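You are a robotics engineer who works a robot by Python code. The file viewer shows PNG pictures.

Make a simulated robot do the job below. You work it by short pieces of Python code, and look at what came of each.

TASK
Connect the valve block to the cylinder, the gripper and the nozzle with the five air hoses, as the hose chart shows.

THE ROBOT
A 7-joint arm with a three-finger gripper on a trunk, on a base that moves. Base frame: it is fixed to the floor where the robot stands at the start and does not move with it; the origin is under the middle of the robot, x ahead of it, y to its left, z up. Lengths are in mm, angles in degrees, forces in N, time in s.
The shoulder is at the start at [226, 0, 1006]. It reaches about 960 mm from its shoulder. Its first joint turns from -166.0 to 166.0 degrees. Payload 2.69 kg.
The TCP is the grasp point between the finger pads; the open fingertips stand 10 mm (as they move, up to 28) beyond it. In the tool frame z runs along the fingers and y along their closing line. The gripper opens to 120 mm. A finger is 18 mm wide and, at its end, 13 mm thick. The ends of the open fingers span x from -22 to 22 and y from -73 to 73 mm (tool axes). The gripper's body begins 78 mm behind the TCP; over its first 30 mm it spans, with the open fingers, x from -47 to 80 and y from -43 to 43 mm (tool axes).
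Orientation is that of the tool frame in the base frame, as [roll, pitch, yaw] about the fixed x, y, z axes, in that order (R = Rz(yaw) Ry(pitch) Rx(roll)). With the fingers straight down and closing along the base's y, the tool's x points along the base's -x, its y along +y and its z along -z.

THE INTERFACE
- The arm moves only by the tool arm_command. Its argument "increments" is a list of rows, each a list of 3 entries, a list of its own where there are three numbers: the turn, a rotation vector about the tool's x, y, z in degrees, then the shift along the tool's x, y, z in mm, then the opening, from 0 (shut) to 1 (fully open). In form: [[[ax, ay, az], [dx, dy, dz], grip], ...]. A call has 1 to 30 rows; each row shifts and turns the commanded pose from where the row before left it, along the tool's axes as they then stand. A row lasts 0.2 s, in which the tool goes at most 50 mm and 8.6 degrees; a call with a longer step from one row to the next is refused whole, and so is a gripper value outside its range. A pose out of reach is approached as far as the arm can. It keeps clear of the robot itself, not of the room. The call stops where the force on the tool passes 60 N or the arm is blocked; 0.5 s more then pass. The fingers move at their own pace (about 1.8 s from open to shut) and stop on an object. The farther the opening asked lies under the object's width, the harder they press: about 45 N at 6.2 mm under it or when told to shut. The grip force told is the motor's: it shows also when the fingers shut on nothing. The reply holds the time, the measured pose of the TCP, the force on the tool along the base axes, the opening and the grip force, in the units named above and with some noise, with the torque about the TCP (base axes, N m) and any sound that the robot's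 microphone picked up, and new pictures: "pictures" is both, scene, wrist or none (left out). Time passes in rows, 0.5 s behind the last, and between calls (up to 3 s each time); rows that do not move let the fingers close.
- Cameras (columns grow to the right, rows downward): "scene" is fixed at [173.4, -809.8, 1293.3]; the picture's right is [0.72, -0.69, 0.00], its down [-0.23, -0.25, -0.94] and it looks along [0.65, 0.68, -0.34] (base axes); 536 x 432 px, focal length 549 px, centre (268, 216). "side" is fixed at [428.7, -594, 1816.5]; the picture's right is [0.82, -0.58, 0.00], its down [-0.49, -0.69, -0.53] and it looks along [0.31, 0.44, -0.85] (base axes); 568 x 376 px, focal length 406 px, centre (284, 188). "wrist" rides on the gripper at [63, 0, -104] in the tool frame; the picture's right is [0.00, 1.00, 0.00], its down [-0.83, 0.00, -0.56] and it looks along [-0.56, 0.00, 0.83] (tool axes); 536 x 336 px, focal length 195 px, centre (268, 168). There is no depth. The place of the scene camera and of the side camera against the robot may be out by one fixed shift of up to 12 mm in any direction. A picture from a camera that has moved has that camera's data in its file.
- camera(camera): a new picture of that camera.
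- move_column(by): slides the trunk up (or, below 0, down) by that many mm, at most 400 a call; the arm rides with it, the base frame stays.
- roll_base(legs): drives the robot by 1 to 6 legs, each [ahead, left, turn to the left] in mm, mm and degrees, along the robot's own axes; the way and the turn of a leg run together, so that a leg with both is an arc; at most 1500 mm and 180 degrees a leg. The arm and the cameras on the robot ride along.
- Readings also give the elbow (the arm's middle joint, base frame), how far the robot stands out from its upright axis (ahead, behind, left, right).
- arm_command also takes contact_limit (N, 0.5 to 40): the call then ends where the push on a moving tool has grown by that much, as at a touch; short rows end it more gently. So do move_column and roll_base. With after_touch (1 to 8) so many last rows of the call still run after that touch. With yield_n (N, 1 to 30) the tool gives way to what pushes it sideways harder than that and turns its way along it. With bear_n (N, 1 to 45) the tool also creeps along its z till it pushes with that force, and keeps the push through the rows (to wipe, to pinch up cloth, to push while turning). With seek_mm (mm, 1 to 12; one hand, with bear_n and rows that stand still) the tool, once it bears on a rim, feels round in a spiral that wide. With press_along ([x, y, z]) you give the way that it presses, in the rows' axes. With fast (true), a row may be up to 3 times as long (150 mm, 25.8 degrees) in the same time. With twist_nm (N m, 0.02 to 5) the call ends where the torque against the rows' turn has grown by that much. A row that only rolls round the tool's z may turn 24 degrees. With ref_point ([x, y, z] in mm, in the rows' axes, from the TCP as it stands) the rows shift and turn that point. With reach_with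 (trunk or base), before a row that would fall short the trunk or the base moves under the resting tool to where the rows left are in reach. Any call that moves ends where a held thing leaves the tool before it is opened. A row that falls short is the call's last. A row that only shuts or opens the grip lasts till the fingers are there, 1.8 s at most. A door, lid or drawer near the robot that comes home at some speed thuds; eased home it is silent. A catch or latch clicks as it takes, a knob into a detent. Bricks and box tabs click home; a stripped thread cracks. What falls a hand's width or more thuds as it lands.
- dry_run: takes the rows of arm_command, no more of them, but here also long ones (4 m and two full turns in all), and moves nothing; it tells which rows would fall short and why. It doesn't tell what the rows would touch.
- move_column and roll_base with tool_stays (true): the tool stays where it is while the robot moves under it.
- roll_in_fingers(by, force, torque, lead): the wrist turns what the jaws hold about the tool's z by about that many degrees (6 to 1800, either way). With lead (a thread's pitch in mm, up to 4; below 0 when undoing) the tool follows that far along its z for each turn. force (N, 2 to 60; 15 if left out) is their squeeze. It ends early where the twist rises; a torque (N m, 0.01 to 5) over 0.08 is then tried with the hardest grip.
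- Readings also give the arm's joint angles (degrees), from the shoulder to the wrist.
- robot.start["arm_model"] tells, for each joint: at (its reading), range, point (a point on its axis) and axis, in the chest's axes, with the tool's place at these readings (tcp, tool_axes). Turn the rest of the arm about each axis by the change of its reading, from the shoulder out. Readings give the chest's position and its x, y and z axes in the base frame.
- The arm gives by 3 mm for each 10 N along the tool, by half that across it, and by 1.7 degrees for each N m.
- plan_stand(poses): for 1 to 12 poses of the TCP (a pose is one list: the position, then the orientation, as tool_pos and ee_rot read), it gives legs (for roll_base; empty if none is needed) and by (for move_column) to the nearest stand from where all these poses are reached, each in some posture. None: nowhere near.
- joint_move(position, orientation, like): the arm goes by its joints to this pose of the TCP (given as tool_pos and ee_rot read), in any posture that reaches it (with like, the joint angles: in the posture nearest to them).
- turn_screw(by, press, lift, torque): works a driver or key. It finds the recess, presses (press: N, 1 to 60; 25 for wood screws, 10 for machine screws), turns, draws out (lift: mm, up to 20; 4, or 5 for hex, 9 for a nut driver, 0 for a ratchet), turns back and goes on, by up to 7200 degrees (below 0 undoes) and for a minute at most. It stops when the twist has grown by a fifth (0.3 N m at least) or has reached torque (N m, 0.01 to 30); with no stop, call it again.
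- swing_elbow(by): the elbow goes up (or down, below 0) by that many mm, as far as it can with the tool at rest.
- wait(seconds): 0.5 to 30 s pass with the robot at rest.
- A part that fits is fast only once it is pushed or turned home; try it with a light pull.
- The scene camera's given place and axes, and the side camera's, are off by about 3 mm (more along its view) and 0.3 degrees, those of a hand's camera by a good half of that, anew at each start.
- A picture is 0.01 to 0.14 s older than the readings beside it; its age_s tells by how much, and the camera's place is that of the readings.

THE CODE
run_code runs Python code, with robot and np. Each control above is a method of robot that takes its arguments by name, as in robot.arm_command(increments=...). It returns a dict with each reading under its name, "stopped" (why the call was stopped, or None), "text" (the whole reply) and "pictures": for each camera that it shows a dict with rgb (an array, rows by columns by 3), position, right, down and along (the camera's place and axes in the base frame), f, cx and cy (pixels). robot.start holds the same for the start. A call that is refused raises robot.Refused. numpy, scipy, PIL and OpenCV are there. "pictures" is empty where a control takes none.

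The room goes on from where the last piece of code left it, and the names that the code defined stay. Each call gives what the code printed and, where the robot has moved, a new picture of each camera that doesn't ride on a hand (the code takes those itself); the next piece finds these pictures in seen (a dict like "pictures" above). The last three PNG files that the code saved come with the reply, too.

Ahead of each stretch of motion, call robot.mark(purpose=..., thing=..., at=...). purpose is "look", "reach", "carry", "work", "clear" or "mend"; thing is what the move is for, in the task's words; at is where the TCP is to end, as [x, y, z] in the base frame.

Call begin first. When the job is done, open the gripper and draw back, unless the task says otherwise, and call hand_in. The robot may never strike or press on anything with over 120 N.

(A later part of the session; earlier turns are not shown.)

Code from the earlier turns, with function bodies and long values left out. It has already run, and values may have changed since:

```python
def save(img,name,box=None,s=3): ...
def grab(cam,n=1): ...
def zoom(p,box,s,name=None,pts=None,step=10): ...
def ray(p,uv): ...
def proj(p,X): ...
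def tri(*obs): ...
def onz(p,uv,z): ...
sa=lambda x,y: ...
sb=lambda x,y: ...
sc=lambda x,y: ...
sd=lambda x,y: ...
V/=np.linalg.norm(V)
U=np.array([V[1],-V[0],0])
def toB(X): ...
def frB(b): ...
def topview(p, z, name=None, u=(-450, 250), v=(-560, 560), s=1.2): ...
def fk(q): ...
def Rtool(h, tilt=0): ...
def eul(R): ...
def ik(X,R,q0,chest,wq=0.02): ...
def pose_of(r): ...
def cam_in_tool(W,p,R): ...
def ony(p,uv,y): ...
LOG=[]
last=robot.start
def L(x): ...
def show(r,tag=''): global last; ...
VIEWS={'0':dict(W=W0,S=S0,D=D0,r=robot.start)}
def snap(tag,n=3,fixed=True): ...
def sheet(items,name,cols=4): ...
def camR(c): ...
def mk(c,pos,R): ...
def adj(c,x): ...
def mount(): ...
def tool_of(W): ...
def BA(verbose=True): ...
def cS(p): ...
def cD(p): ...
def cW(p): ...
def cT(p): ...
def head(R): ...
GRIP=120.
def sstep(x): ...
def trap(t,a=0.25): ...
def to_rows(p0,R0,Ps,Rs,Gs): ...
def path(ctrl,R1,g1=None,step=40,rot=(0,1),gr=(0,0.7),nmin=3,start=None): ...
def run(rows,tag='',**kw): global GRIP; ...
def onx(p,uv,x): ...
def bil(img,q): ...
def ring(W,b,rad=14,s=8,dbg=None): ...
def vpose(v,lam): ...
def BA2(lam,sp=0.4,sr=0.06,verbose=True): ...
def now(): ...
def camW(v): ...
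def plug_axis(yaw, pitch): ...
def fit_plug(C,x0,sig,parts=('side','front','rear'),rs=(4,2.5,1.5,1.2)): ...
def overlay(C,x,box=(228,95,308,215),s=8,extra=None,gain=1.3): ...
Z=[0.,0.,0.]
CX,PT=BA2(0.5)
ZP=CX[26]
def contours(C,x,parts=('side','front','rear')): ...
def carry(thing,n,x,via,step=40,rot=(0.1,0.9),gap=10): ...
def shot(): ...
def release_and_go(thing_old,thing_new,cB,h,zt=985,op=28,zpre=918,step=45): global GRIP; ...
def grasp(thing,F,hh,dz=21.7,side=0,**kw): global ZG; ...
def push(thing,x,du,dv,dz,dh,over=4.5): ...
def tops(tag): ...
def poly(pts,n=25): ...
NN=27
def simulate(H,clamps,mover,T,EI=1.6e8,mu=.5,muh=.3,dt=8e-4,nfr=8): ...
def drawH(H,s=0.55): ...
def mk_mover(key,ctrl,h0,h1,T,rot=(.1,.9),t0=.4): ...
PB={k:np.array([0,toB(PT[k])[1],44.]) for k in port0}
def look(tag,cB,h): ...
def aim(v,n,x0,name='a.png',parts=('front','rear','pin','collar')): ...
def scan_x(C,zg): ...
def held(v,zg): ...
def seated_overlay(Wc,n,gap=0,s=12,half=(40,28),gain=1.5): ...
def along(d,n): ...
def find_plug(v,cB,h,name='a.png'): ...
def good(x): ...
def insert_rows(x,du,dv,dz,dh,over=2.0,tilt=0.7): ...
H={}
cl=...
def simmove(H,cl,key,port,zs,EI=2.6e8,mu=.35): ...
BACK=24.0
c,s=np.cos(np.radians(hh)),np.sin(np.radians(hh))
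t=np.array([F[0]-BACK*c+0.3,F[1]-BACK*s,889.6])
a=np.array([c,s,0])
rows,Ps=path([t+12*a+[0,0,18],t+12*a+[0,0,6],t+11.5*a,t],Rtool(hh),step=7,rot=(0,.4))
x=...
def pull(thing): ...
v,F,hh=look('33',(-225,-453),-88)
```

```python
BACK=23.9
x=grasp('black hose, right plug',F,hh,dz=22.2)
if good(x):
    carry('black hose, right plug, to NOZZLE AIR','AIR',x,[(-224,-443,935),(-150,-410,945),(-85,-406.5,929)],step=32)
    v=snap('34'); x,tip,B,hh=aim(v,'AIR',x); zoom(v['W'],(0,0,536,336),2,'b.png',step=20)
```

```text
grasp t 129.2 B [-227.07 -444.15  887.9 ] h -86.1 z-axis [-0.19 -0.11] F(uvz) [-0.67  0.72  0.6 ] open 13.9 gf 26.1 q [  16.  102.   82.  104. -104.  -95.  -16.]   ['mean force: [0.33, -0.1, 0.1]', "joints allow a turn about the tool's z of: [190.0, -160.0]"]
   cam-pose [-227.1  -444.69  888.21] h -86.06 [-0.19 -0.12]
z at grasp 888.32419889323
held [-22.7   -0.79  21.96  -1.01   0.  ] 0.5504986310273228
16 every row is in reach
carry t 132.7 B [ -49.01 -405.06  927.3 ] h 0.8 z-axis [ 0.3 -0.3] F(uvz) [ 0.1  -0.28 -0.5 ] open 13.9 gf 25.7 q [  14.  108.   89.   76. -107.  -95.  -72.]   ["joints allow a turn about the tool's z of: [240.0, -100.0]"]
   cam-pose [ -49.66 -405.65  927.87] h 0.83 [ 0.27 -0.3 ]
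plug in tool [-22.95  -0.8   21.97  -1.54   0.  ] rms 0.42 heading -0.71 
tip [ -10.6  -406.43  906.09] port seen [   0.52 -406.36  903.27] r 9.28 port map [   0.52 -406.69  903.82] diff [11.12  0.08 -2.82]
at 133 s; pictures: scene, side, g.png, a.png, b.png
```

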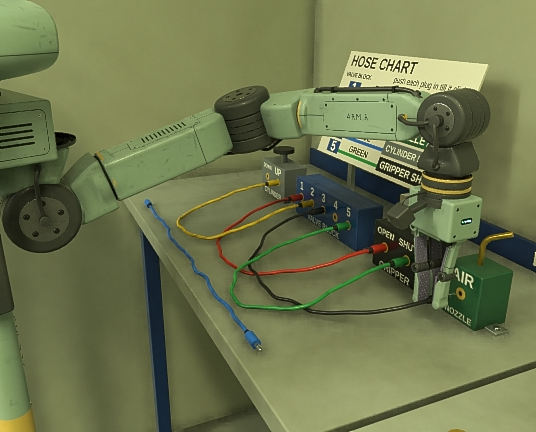

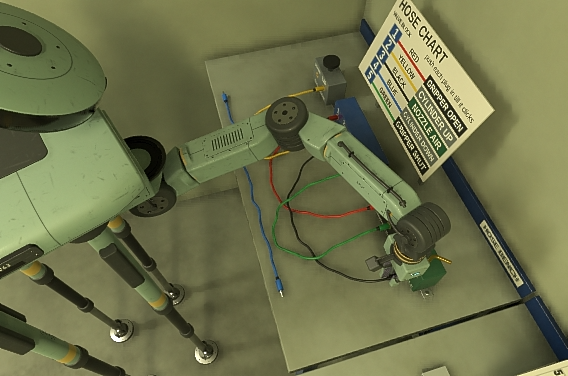

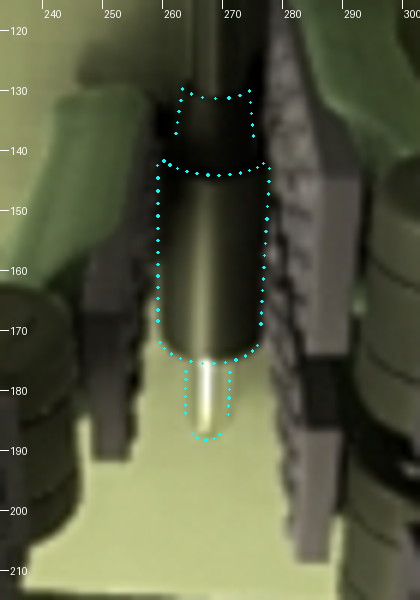

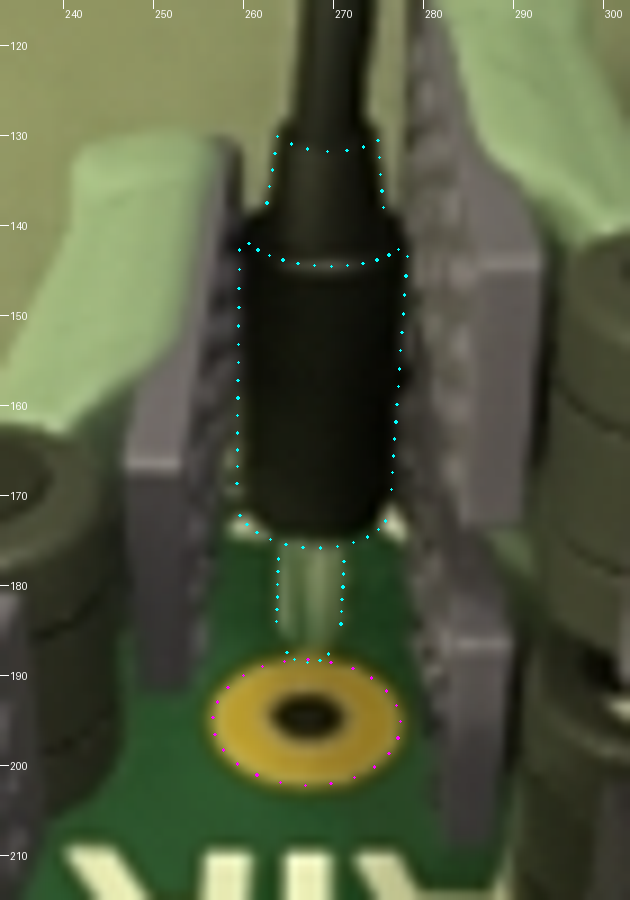

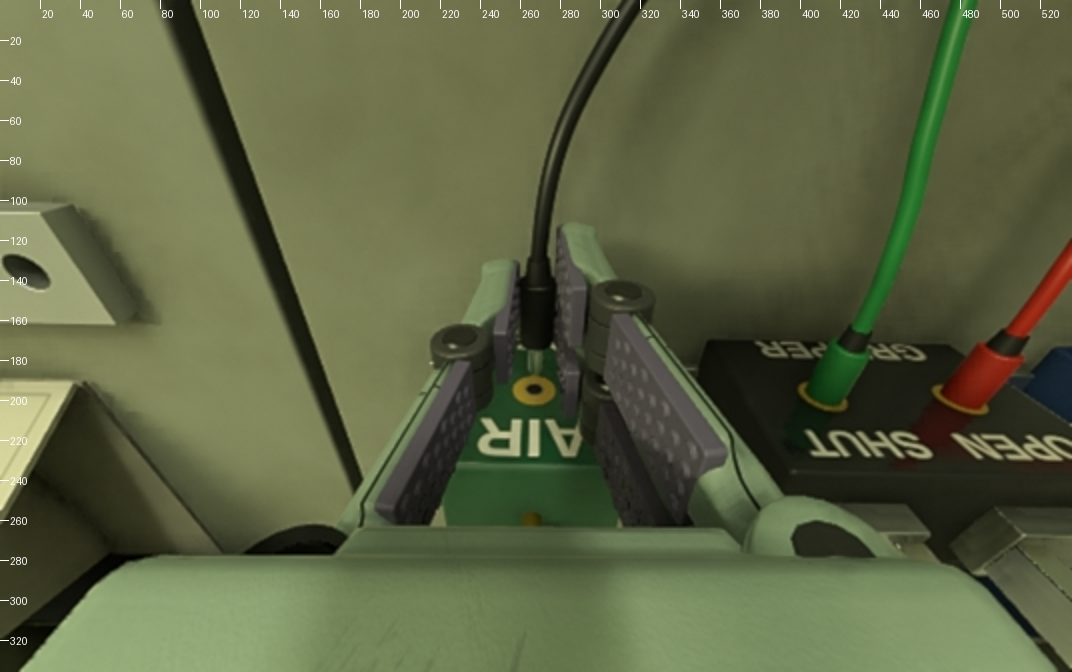

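```python
insert_rows.__defaults__=(2.0,1.1)
ok=push('black hose plug into NOZZLE AIR',x,10.8,0.0,-2.4,0.6,over=5.0)
v=tops('35')
```

```text
insert t 135.0 B [ -36.64 -404.99  922.3 ] h 1.3 z-axis [ 0.1 -0.1] F(uvz) [-5.06 -0.07  0.4 ] open 13.9 gf 26.5 q [  15.  107.   89.   73. -106.  -96.  -71.] STOP stopped in row 9: the force on the tool changed by as much as was asked; the commanded pose now lies on the row's line, as far along as the tool got ["joints allow a turn about the tool's z of: [240.0, -100.0]", "stopped in row 9: the force on the tool changed by as much as was asked; the commanded pose now lies on the row's line, as far along as the tool got"]
   cam-pose [ -37.35 -405.78  922.76] h 1.31 [ 0.11 -0.12]
at 135 s; pictures: scene, side, a.png, b.png, c.png
```

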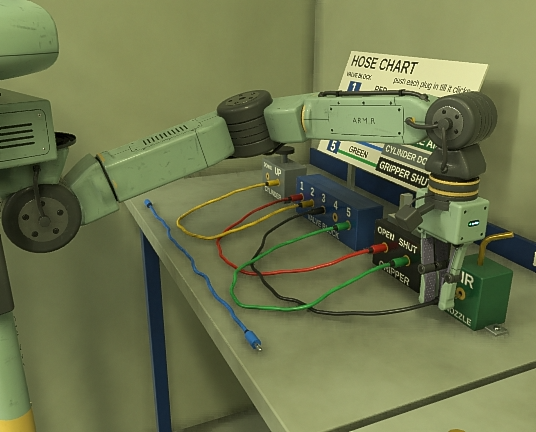

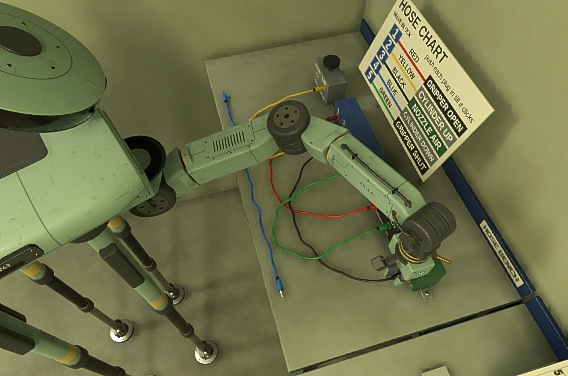

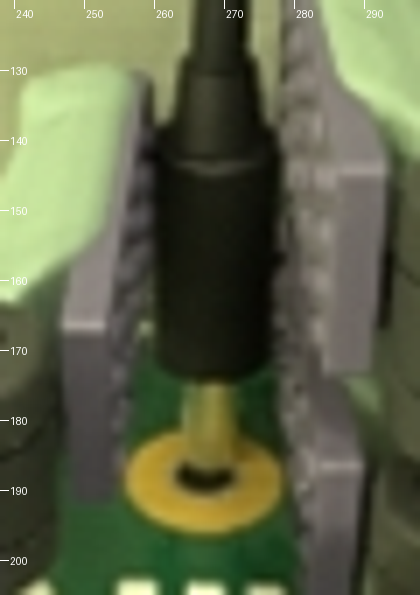

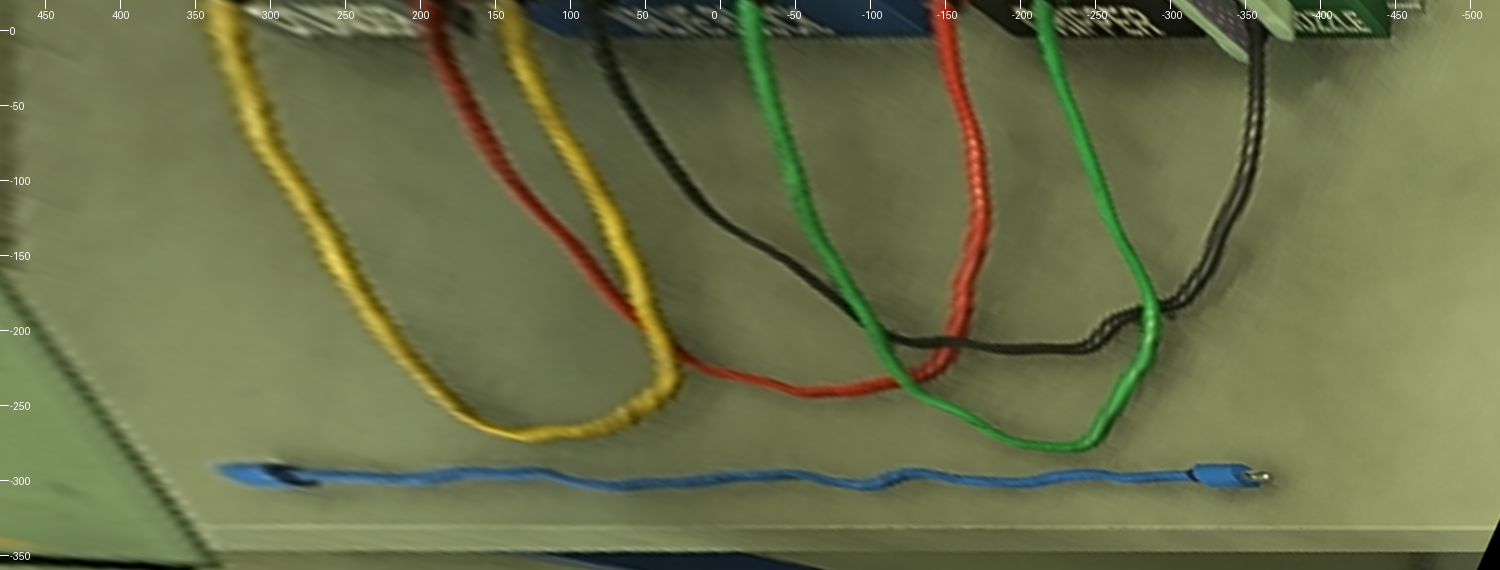

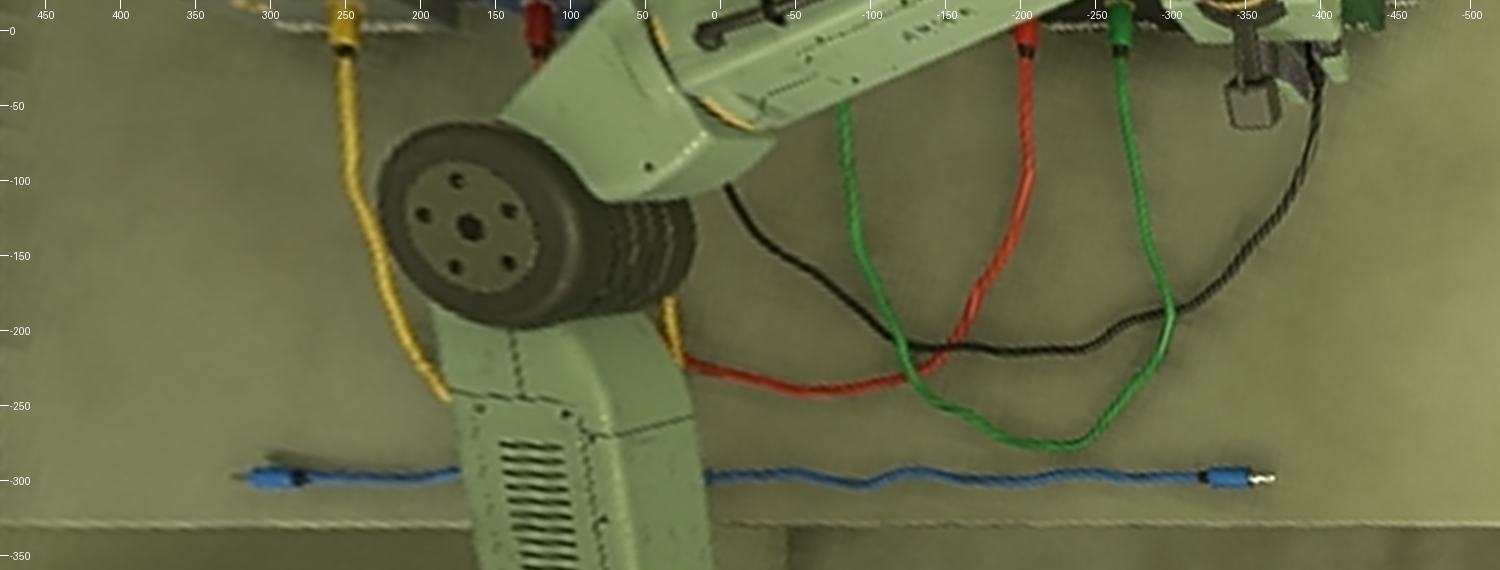

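```python
x=held(v,22); x,tip,B,hh=aim(v,'AIR',x)
def sview(v,xx):
    p,R=vpose(v,.5); a=plug_axis(xx[3],xx[4]); pts=np.array([p+R@(xx[:3]+a*s) for s in (16,0,-26,-34,-50)]+[PT['AIR']])
    return zoom(np.clip(v['S']['rgb']*1.6,0,255).astype(np.uint8),(400,280,475,320),16,pts=proj(cS(v['S']),pts))
sheet([sview(VIEWS['34'],np.array([-22.95,-.8,22,-1.5,0])),sview(v,x)],'b.png',1)
for t,r in LOG[-4:]: print(t,r['chest position'],r['trunk travel left (down, up)'],r['moment'])
```

```text
held [-22.14  -0.79  22.    -1.01   0.  ] 0.393935637418995
plug in tool [-22.19  -0.71  22.    -1.24   0.  ] rms 0.34 heading 0.07 
tip [   0.89 -406.01  900.84] port seen [   0.52 -406.19  903.91] r 9.14 port map [   0.52 -406.69  903.82] diff [-0.37 -0.18  3.07]
pre [365.6, -0.3, 1005.3] [-582.0, 31.0] [-0.02, 0.04, 0.02]
grasp [365.5, -0.3, 1005.0] [-582.0, 31.0] [0.0, 0.01, -0.03]
carry [365.6, -0.3, 1005.1] [-582.0, 31.0] [0.01, -0.01, -0.03]
insert [365.5, -0.4, 1005.1] [-582.0, 31.0] [0.06, 0.06, 0.0]
at 135 s; pictures: g.png, a.png, b.png
```

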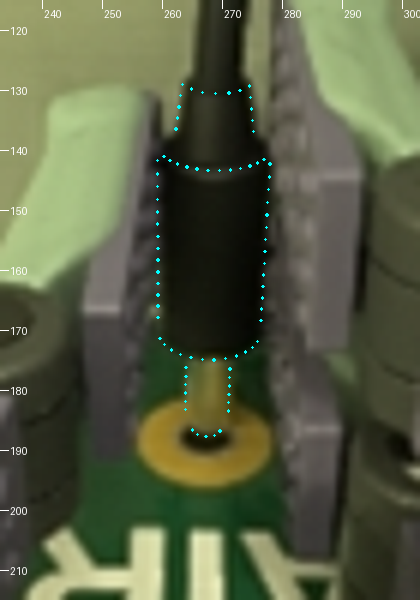

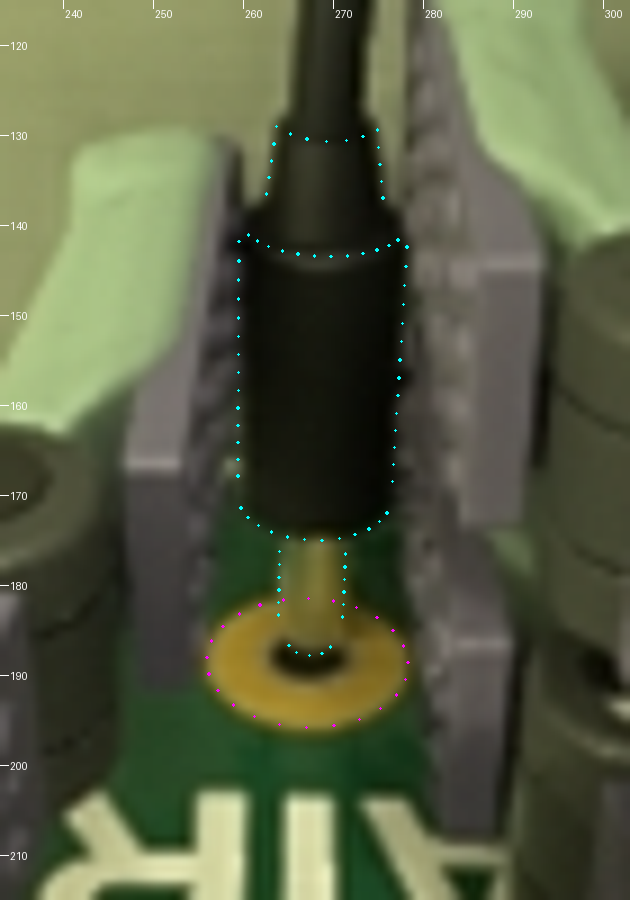

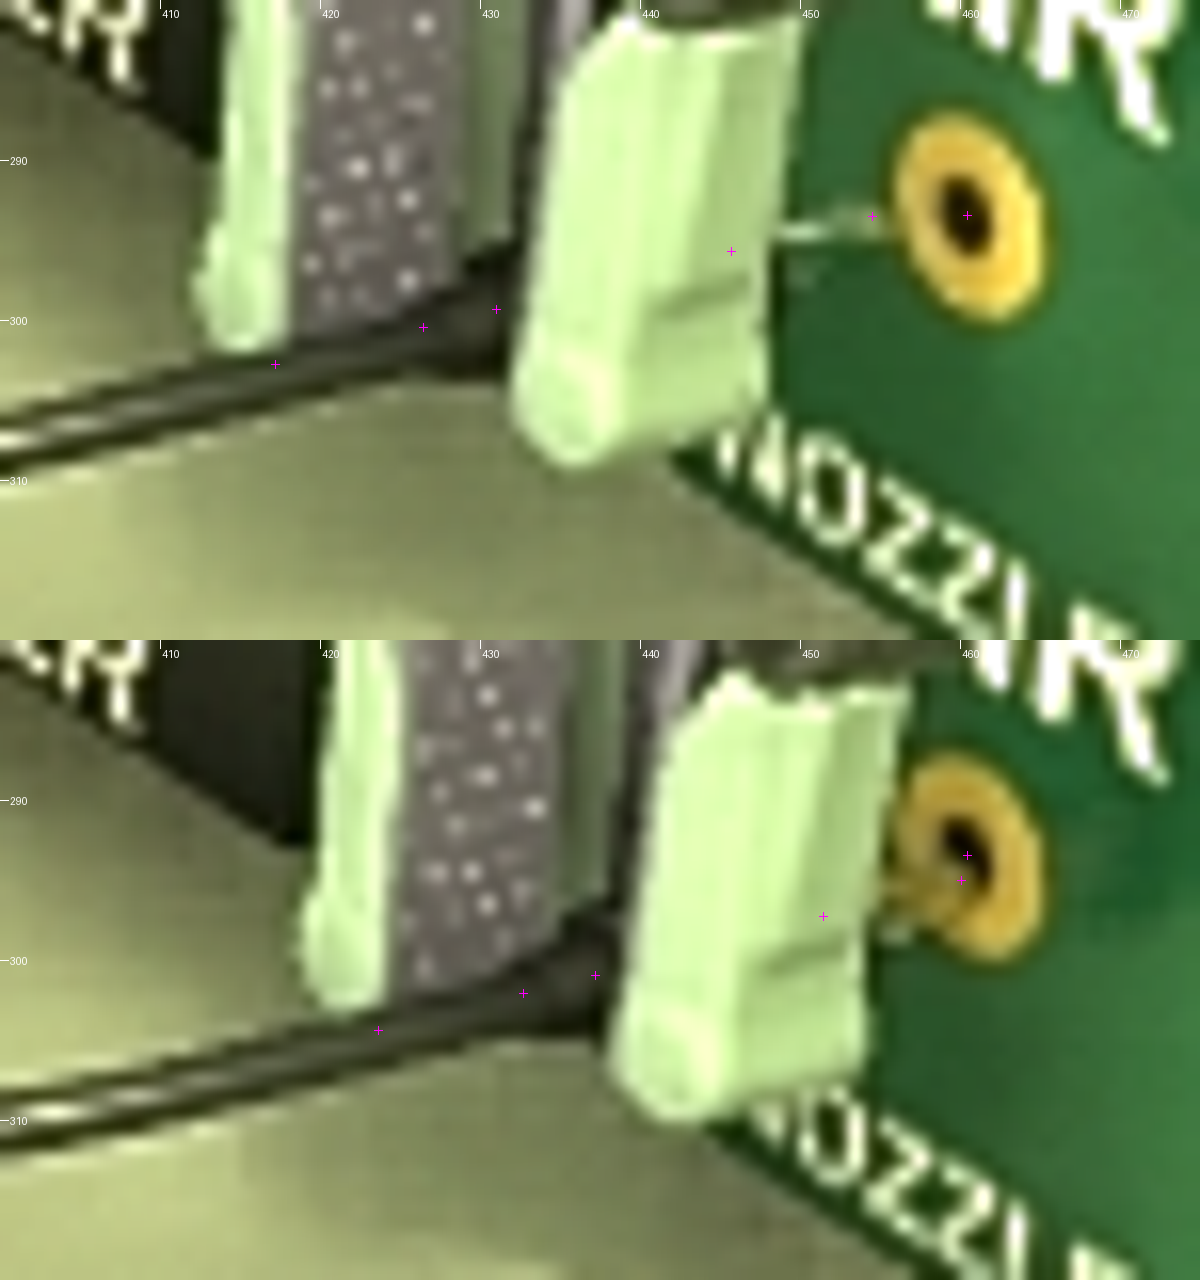

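```python
p,R=now(); g=GRIP/120
robot.mark(purpose='mend',thing='black hose plug, line up with NOZZLE AIR',at=L(p-2*U+[0,0,3.4]))
run([[Z,L(R.T@(-2.7*U+[0,0,.6])),g],[Z,L(R.T@(-1.2*U+[0,0,2.7]-0.2*V)),g]],'ease')
v=snap('36'); x=held(v,22); x,tip,B,hh=aim(v,'AIR',x); sview(v,x).save('b.png')
```

```text
ease t 135.7 B [ -40.44 -405.04  926.8 ] h 1.4 z-axis [1.1  0.13] F(uvz) [ 0.19 -0.25  0.5 ] open 13.9 gf 26.4 q [  15.  108.   89.   74. -106.  -96.  -72.]   ["joints allow a turn about the tool's z of: [240.0, -100.0]"]
   cam-pose [ -40.46 -405.99  926.96] h 1.33 [1.05 0.15]
held [-22.12  -0.79  22.    -1.01   0.  ] 0.3591172312978135
plug in tool [-22.17  -0.57  22.    -0.97   0.  ] rms 0.32 heading 0.36 
tip [  -1.88 -405.89  905.66] port seen [   0.52 -406.46  904.11] r 9.02 port map [   0.52 -406.69  903.82] diff [ 2.4  -0.57 -1.55]
at 136 s; pictures: scene, side, g.png, a.png, b.png
```

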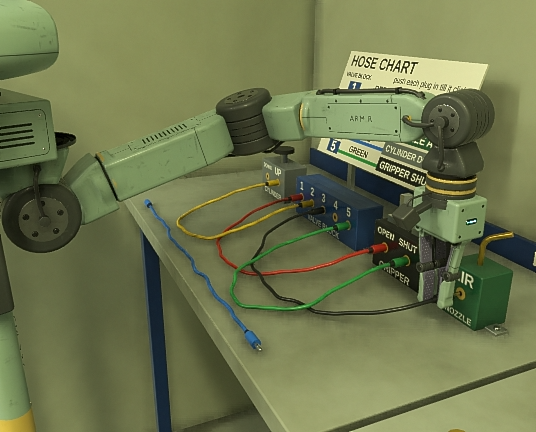

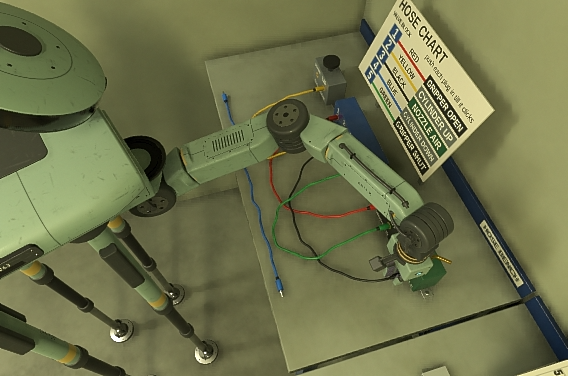

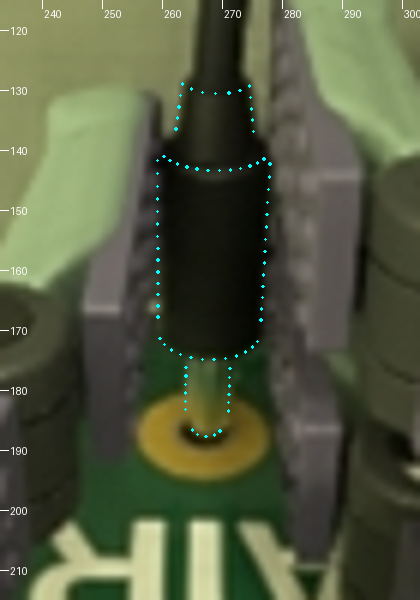

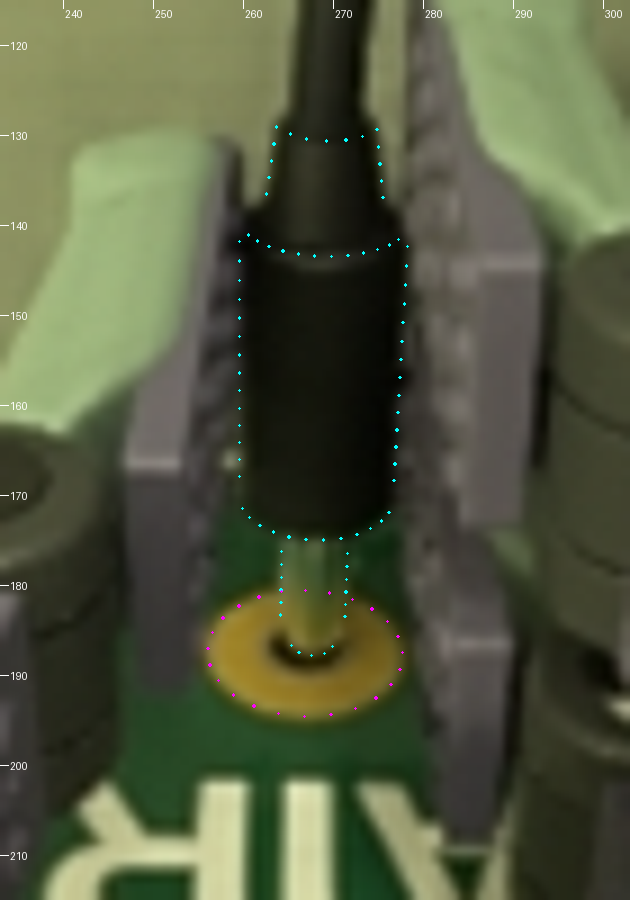

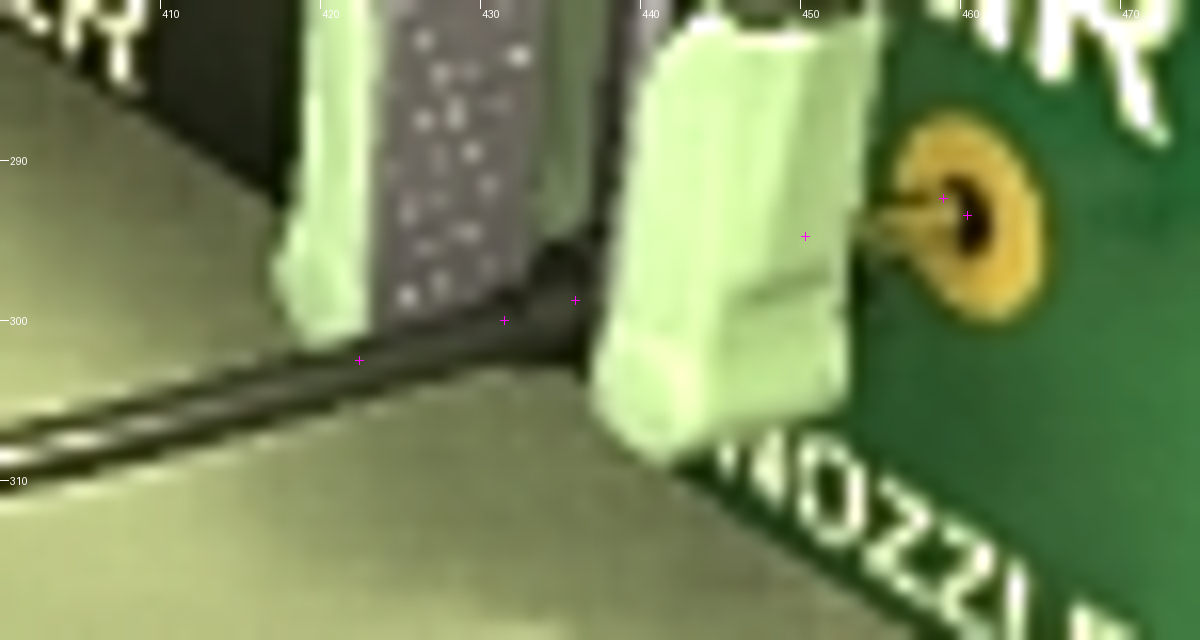

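```python
insert_rows.__defaults__=(2.0,1.3)
ok=push('black hose plug into NOZZLE AIR',x,2.4,-0.4,-0.2,0.0,over=5.2)
for t,r in LOG[-2:]:
    M=np.array(r['moment']); print(t,np.array([M@U,M@V,M[2]]))
```

```text
insert t 137.6 B [ -21.7  -406.56  926.4 ] h 1.3 z-axis [0.2 0.2] F(uvz) [-14.09   3.35  -1.9 ] open 13.9 gf 26.1 q [  17.  107.   89.   68. -105.  -97.  -68.]   ["joints allow a turn about the tool's z of: [240.0, -110.0]", 'heard: snap']
   cam-pose [ -21.91 -406.75  926.82] h 1.39 [0.29 0.21]
pull t 138.3 B [ -22.04 -406.47  926.1 ] h 1.5 z-axis [1.   0.03] F(uvz) [ 3.61 -0.01 -1.8 ] open 13.9 gf 26.1 q [  16.  107.   89.   70. -104.  -96.  -69.]   ["joints allow a turn about the tool's z of: [240.0, -110.0]"]
   cam-pose [ -23.09 -407.13  926.18] h 1.48 [1.03 0.02]
insert [0.04 0.34 0.19]
pull [0.05 0.07 0.01]
at 138 s; pictures: scene, side, a.png
```

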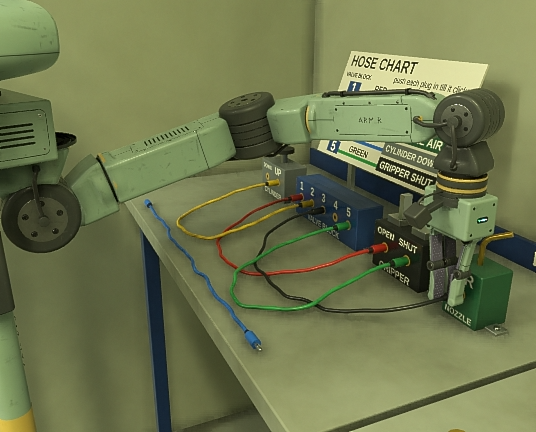

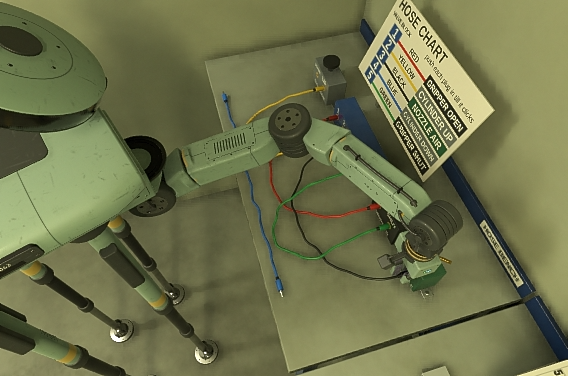

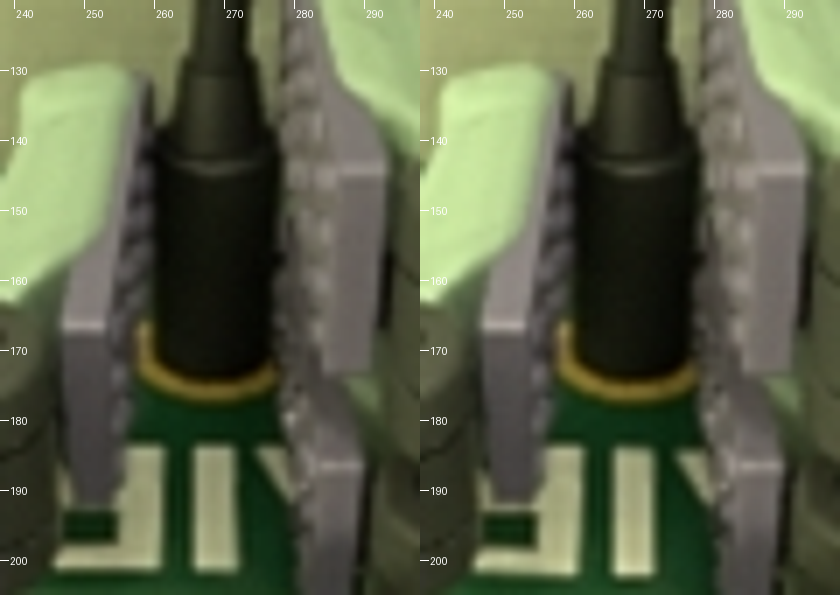

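```python
release_and_go('black hose plug in NOZZLE AIR','blue hose, right plug',(-297.5,-339),-89.5,zt=972)
v,F,hh=look('37',(-298,-340),-89.5)
H2=dict(H); H2['black']=poly([(0,-7,44),(-26,-7,44),(-120,-25,20),(-195,-100,3),(-212,-150,3),(-212,-240,3),(-180,-315,5),(-110,-385,26),(-26,-407,44),(0,-407,44)],NN)[0]
cl2={**cl,('black','L'):(PB['3'],0),('black','R'):(PB['AIR'],0)}
ims=[]
for ctrl,rot in [([(-298,-329,888.5),(-296,-329,975),(-90,-55,990),(-58,-55,945),(-47,-55,926)],(.05,.8)),([(-298,-329,888.5),(-295,-329,975),(-120,-230,1000),(-62,-55,990),(-54,-55,945),(-47,-55,926)],(.05,.75))]:
    col=[]
    for EI,mu in [(1.8e8,.5),(3e8,.3)]:
        fr,um=simulate(H2,cl2,mk_mover(('blue','R'),ctrl,-90,0,3.8,rot),5.2,nfr=6,EI=EI,mu=mu); print({k:int(a) for k,a in um.items()}); col+=[drawH(fr[i],.6) for i in (3,5)]
    ims.append(col)
sheet([ims[j][i] for i in range(4) for j in range(2)],'c.png',2)
```

```text
17 every row is in reach
open t 139.1 B [ -23.78 -406.65  926.2 ] h 1.5 z-axis [ 1.1  -0.07] F(uvz) [ 0.48 -0.47 -0.8 ] open 27.7 gf 0.2 q [  16.  107.   89.   70. -104.  -96.  -70.]   ['mean force: [1.32, -0.2, -0.63]', "joints allow a turn about the tool's z of: [240.0, -110.0]"]
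   cam-pose [ -23.88 -406.85  926.56] h 1.49 [ 1.1  -0.03]
pre t 142.8 B [-296.1  -329.06  916.6 ] h -89.5 z-axis [-0.2 -0. ] F(uvz) [ 0.47  0.16 -0.6 ] open 27.7 gf 0.1 q [   0.  100.   70.  127. -111.  -99.  -23.]   ["joints allow a turn about the tool's z of: [200.0, -160.0]"]
   cam-pose [-296.58 -329.81  916.75] h -89.55 [-0.18 -0.05]
plug in tool [-23.5   -1.19  50.42  -0.45   0.  ] rms 0.25 front B [-297.74 -353.37  866.36] heading -90.0
tcp [-296.58 -329.81  916.75]
{'red': -242, 'yellow': -270, 'green': -279, 'black': -217, 'blue': -322}
{'red': -242, 'yellow': -271, 'green': -279, 'black': -217, 'blue': -337}
{'red': -242, 'yellow': -270, 'green': -279, 'black': -217, 'blue': -312}
{'red': -242, 'yellow': -271, 'green': -279, 'black': -217, 'blue': -326}
at 143 s; pictures: scene, side, b.png, a.png, c.png
```

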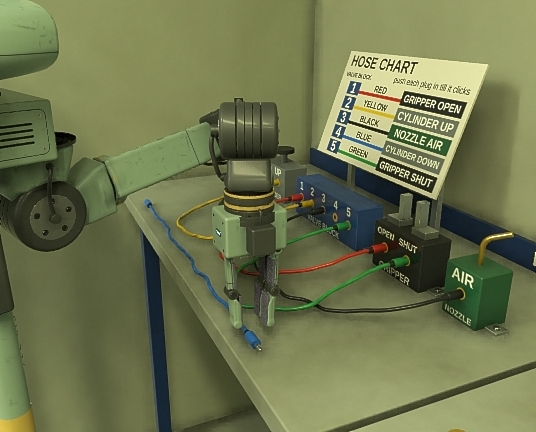

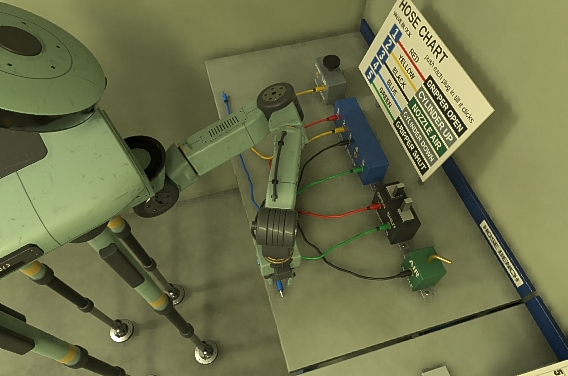

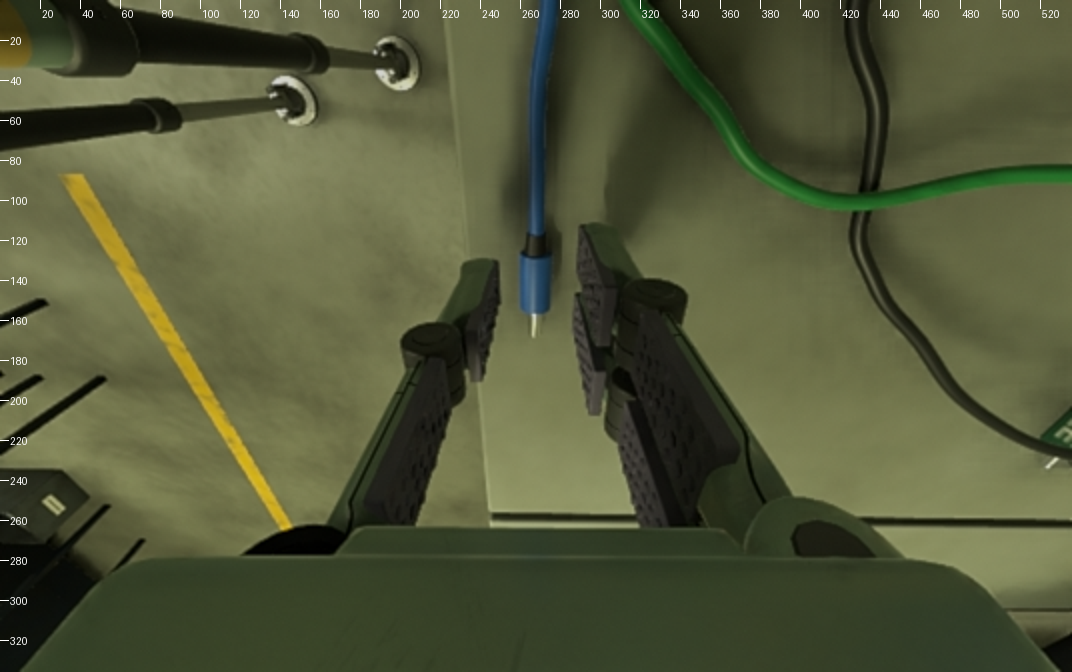

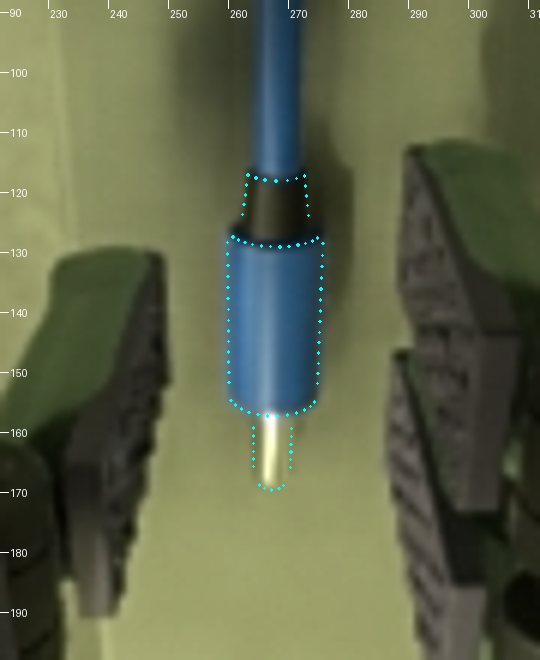

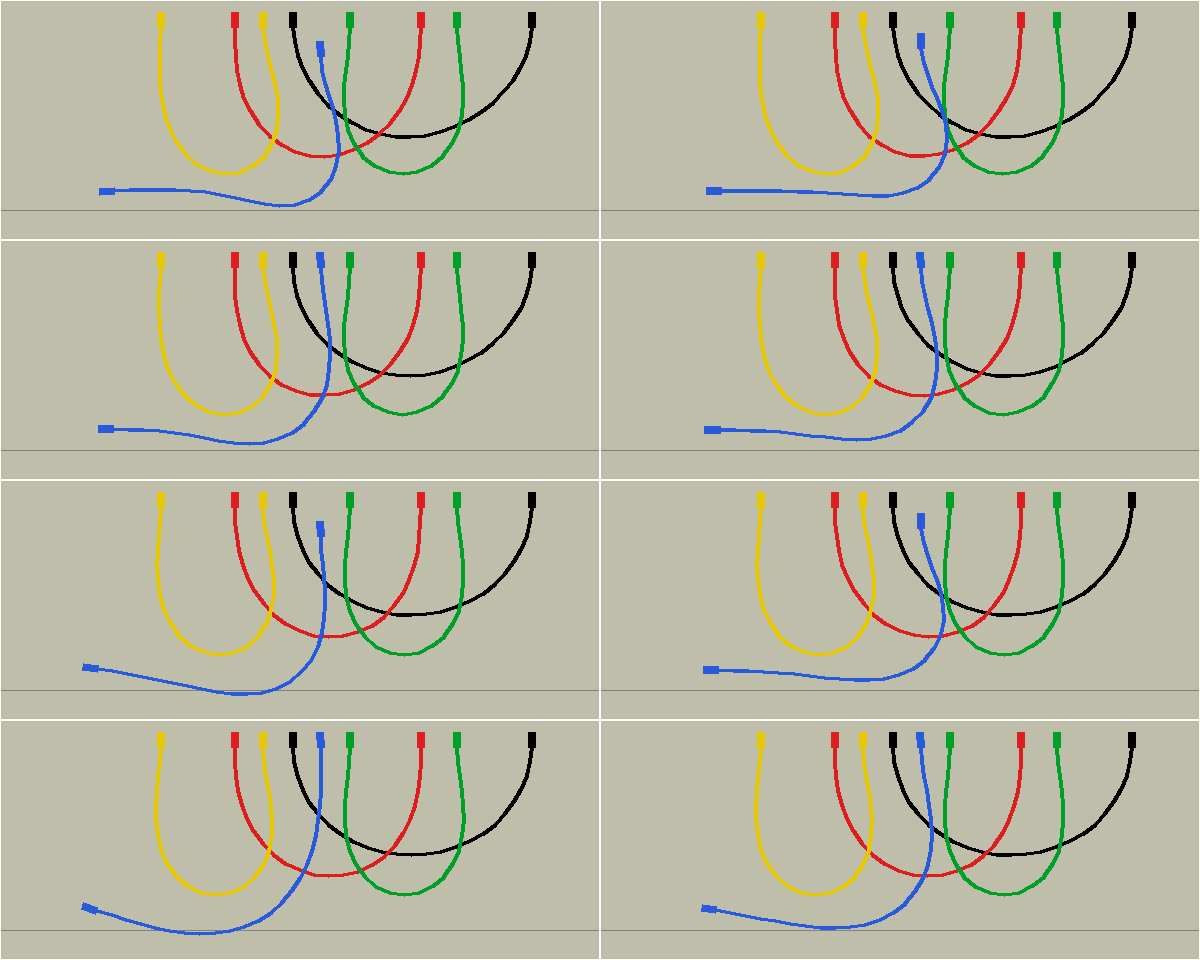

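```python
BACK=24.2
def carry(thing,n,x,via,step=40,rot=(0.1,0.9),gap=8,h=1.5,tilt=0.7):
    b=toB(PT[n]); R=Rtool(h,tilt); t=toB(frB([b[0]-gap,b[1],b[2]+.3])-R@(x[:3]+16*plug_axis(x[3],0)))
    rows,Ps=path(via+[t],R,step=step,rot=rot)
    tx=robot.dry_run(increments=rows[:30])['text']; print(len(rows),tx); assert 'every row' in tx
    robot.mark(purpose='carry',thing=thing,at=L(Ps[-1]))
    return run(rows,'carry')
x=grasp('blue hose, right plug',F,hh,dz=22.2)
if good(x):
    carry('blue hose, right plug, to valve port 4','4',x,[(-295,-329,975),(-112,-255,1000),(-62,-55,992),(-56,-55,932)],step=38,rot=(.05,.75))
    v=snap('38'); x,tip,B,hh=aim(v,'4',x); zoom(v['W'],(0,0,536,336),2.6,'b.png',step=20)
```

```text
grasp t 145.2 B [-296.95 -326.92  887.9 ] h -90.2 z-axis [ 0.3 -0.2] F(uvz) [-0.57  0.12 -1.4 ] open 14.2 gf 26.0 q [   0.   98.   73.  130. -107.  -98.  -23.]   ['mean force: [0.14, 0.09, 0.3]', "joints allow a turn about the tool's z of: [200.0, -160.0]"]
   cam-pose [-296.99 -327.89  888.19] h -90.08 [ 0.27 -0.18]
z at grasp 888.3106085828863
held [-24.44  -0.79  21.95  -1.01   0.  ] 0.5464397446719944
19 every row is in reach
carry t 149.5 B [-50.25 -54.86 927.2 ] h 1.8 z-axis [0.79 0.33] F(uvz) [-0.59 -0.74 -0.7 ] open 14.2 gf 25.5 q [ -35.  102.   76.  102. -104. -101.  -52.]   ["joints allow a turn about the tool's z of: [220.0, -130.0]"]
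   cam-pose [-51.35 -55.84 927.85] h 1.75 [0.79 0.3 ]
plug in tool [-23.68  -1.1   21.95  -2.08   0.  ] rms 0.46 heading -0.33 
tip [-11.35 -56.19 906.44] port seen [  0.81 -54.57 904.29] r 9.11 port map [  0.81 -55.32 903.88] diff [12.15  1.62 -2.15]
at 149 s; pictures: scene, side, g.png, a.png, b.png
```

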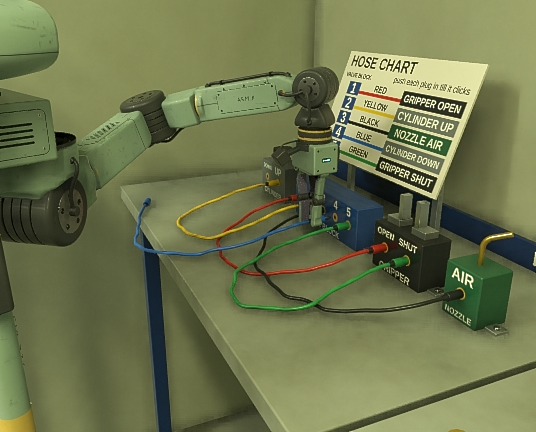

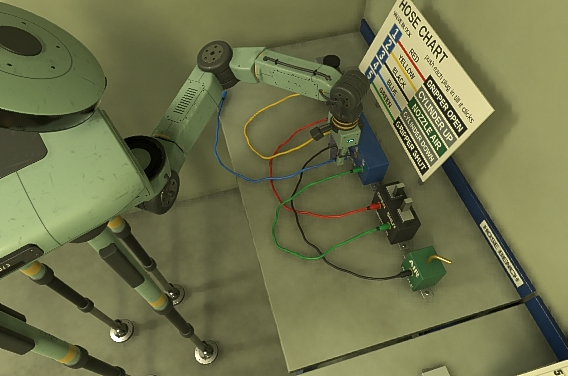

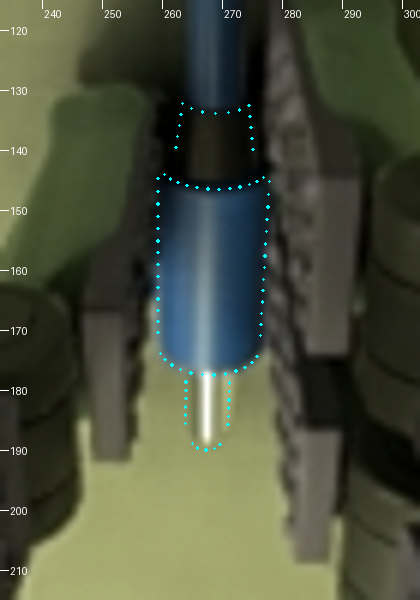

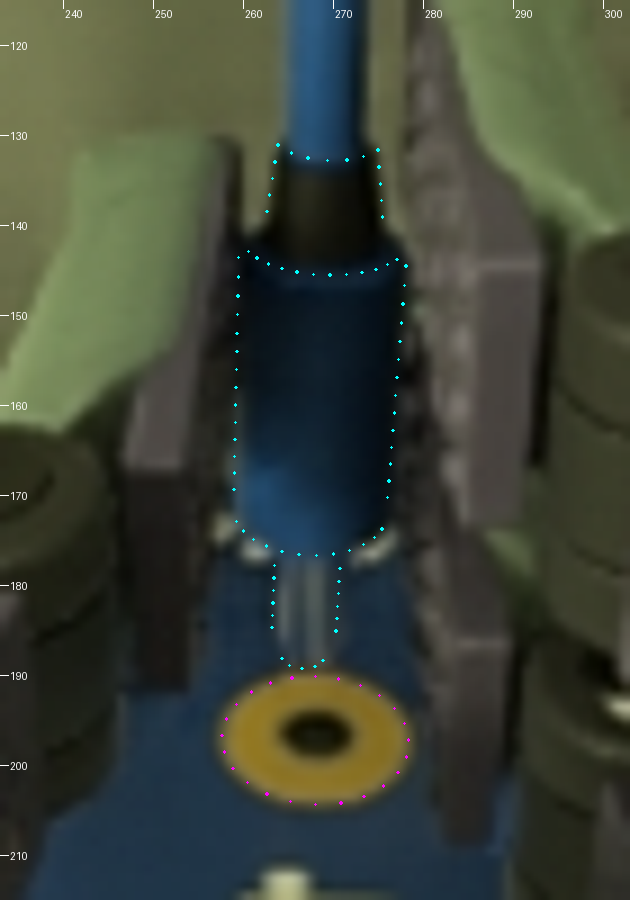

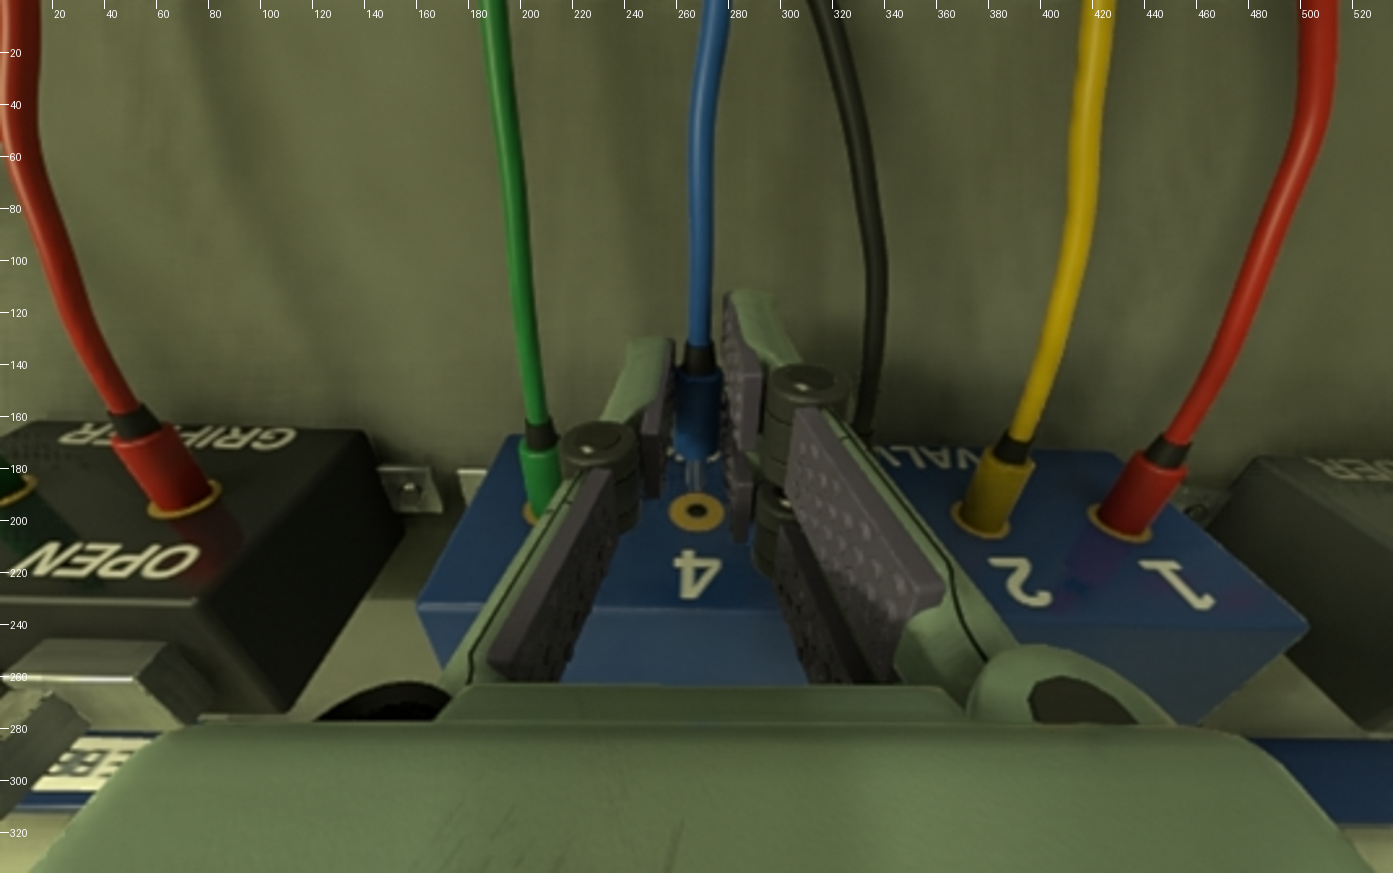

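```python
insert_rows.__defaults__=(2.0,0.8)
print(toB(now()[0]))
ok=push('blue hose plug into valve port 4',x,11.7,1.3,-1.4,0.0,over=4.8)
v=snap('39'); topview(cS(v['S']),865,'b.png',(-420,20),(-320,480),1.6); topview(cD(v['D']),865,'c.png',(-420,20),(-320,480),1.6)
```

```text
[-51.35 -55.84 927.85]
insert t 151.9 B [-22.74 -54.48 927.1 ] h 1.4 z-axis [-0.11  0.4 ] F(uvz) [-18.32   0.92   2.  ] open 14.2 gf 25.8 q [ -31.  101.   77.   95. -102. -102.  -48.]   ["joints allow a turn about the tool's z of: [220.0, -130.0]", 'heard: snap']
   cam-pose [-23.6  -54.22 926.76] h 1.49 [-0.15  0.42]
pull t 152.7 B [-23.15 -54.52 925.7 ] h 1.6 z-axis [0.89 0.53] F(uvz) [3.38 0.33 0.  ] open 14.2 gf 25.6 q [ -32.  101.   77.   96. -102. -101.  -49.]   ["joints allow a turn about the tool's z of: [220.0, -130.0]"]
   cam-pose [-23.71 -54.61 926.56] h 1.67 [0.89 0.53]
at 153 s; pictures: scene, side, a.png, b.png, c.png
```

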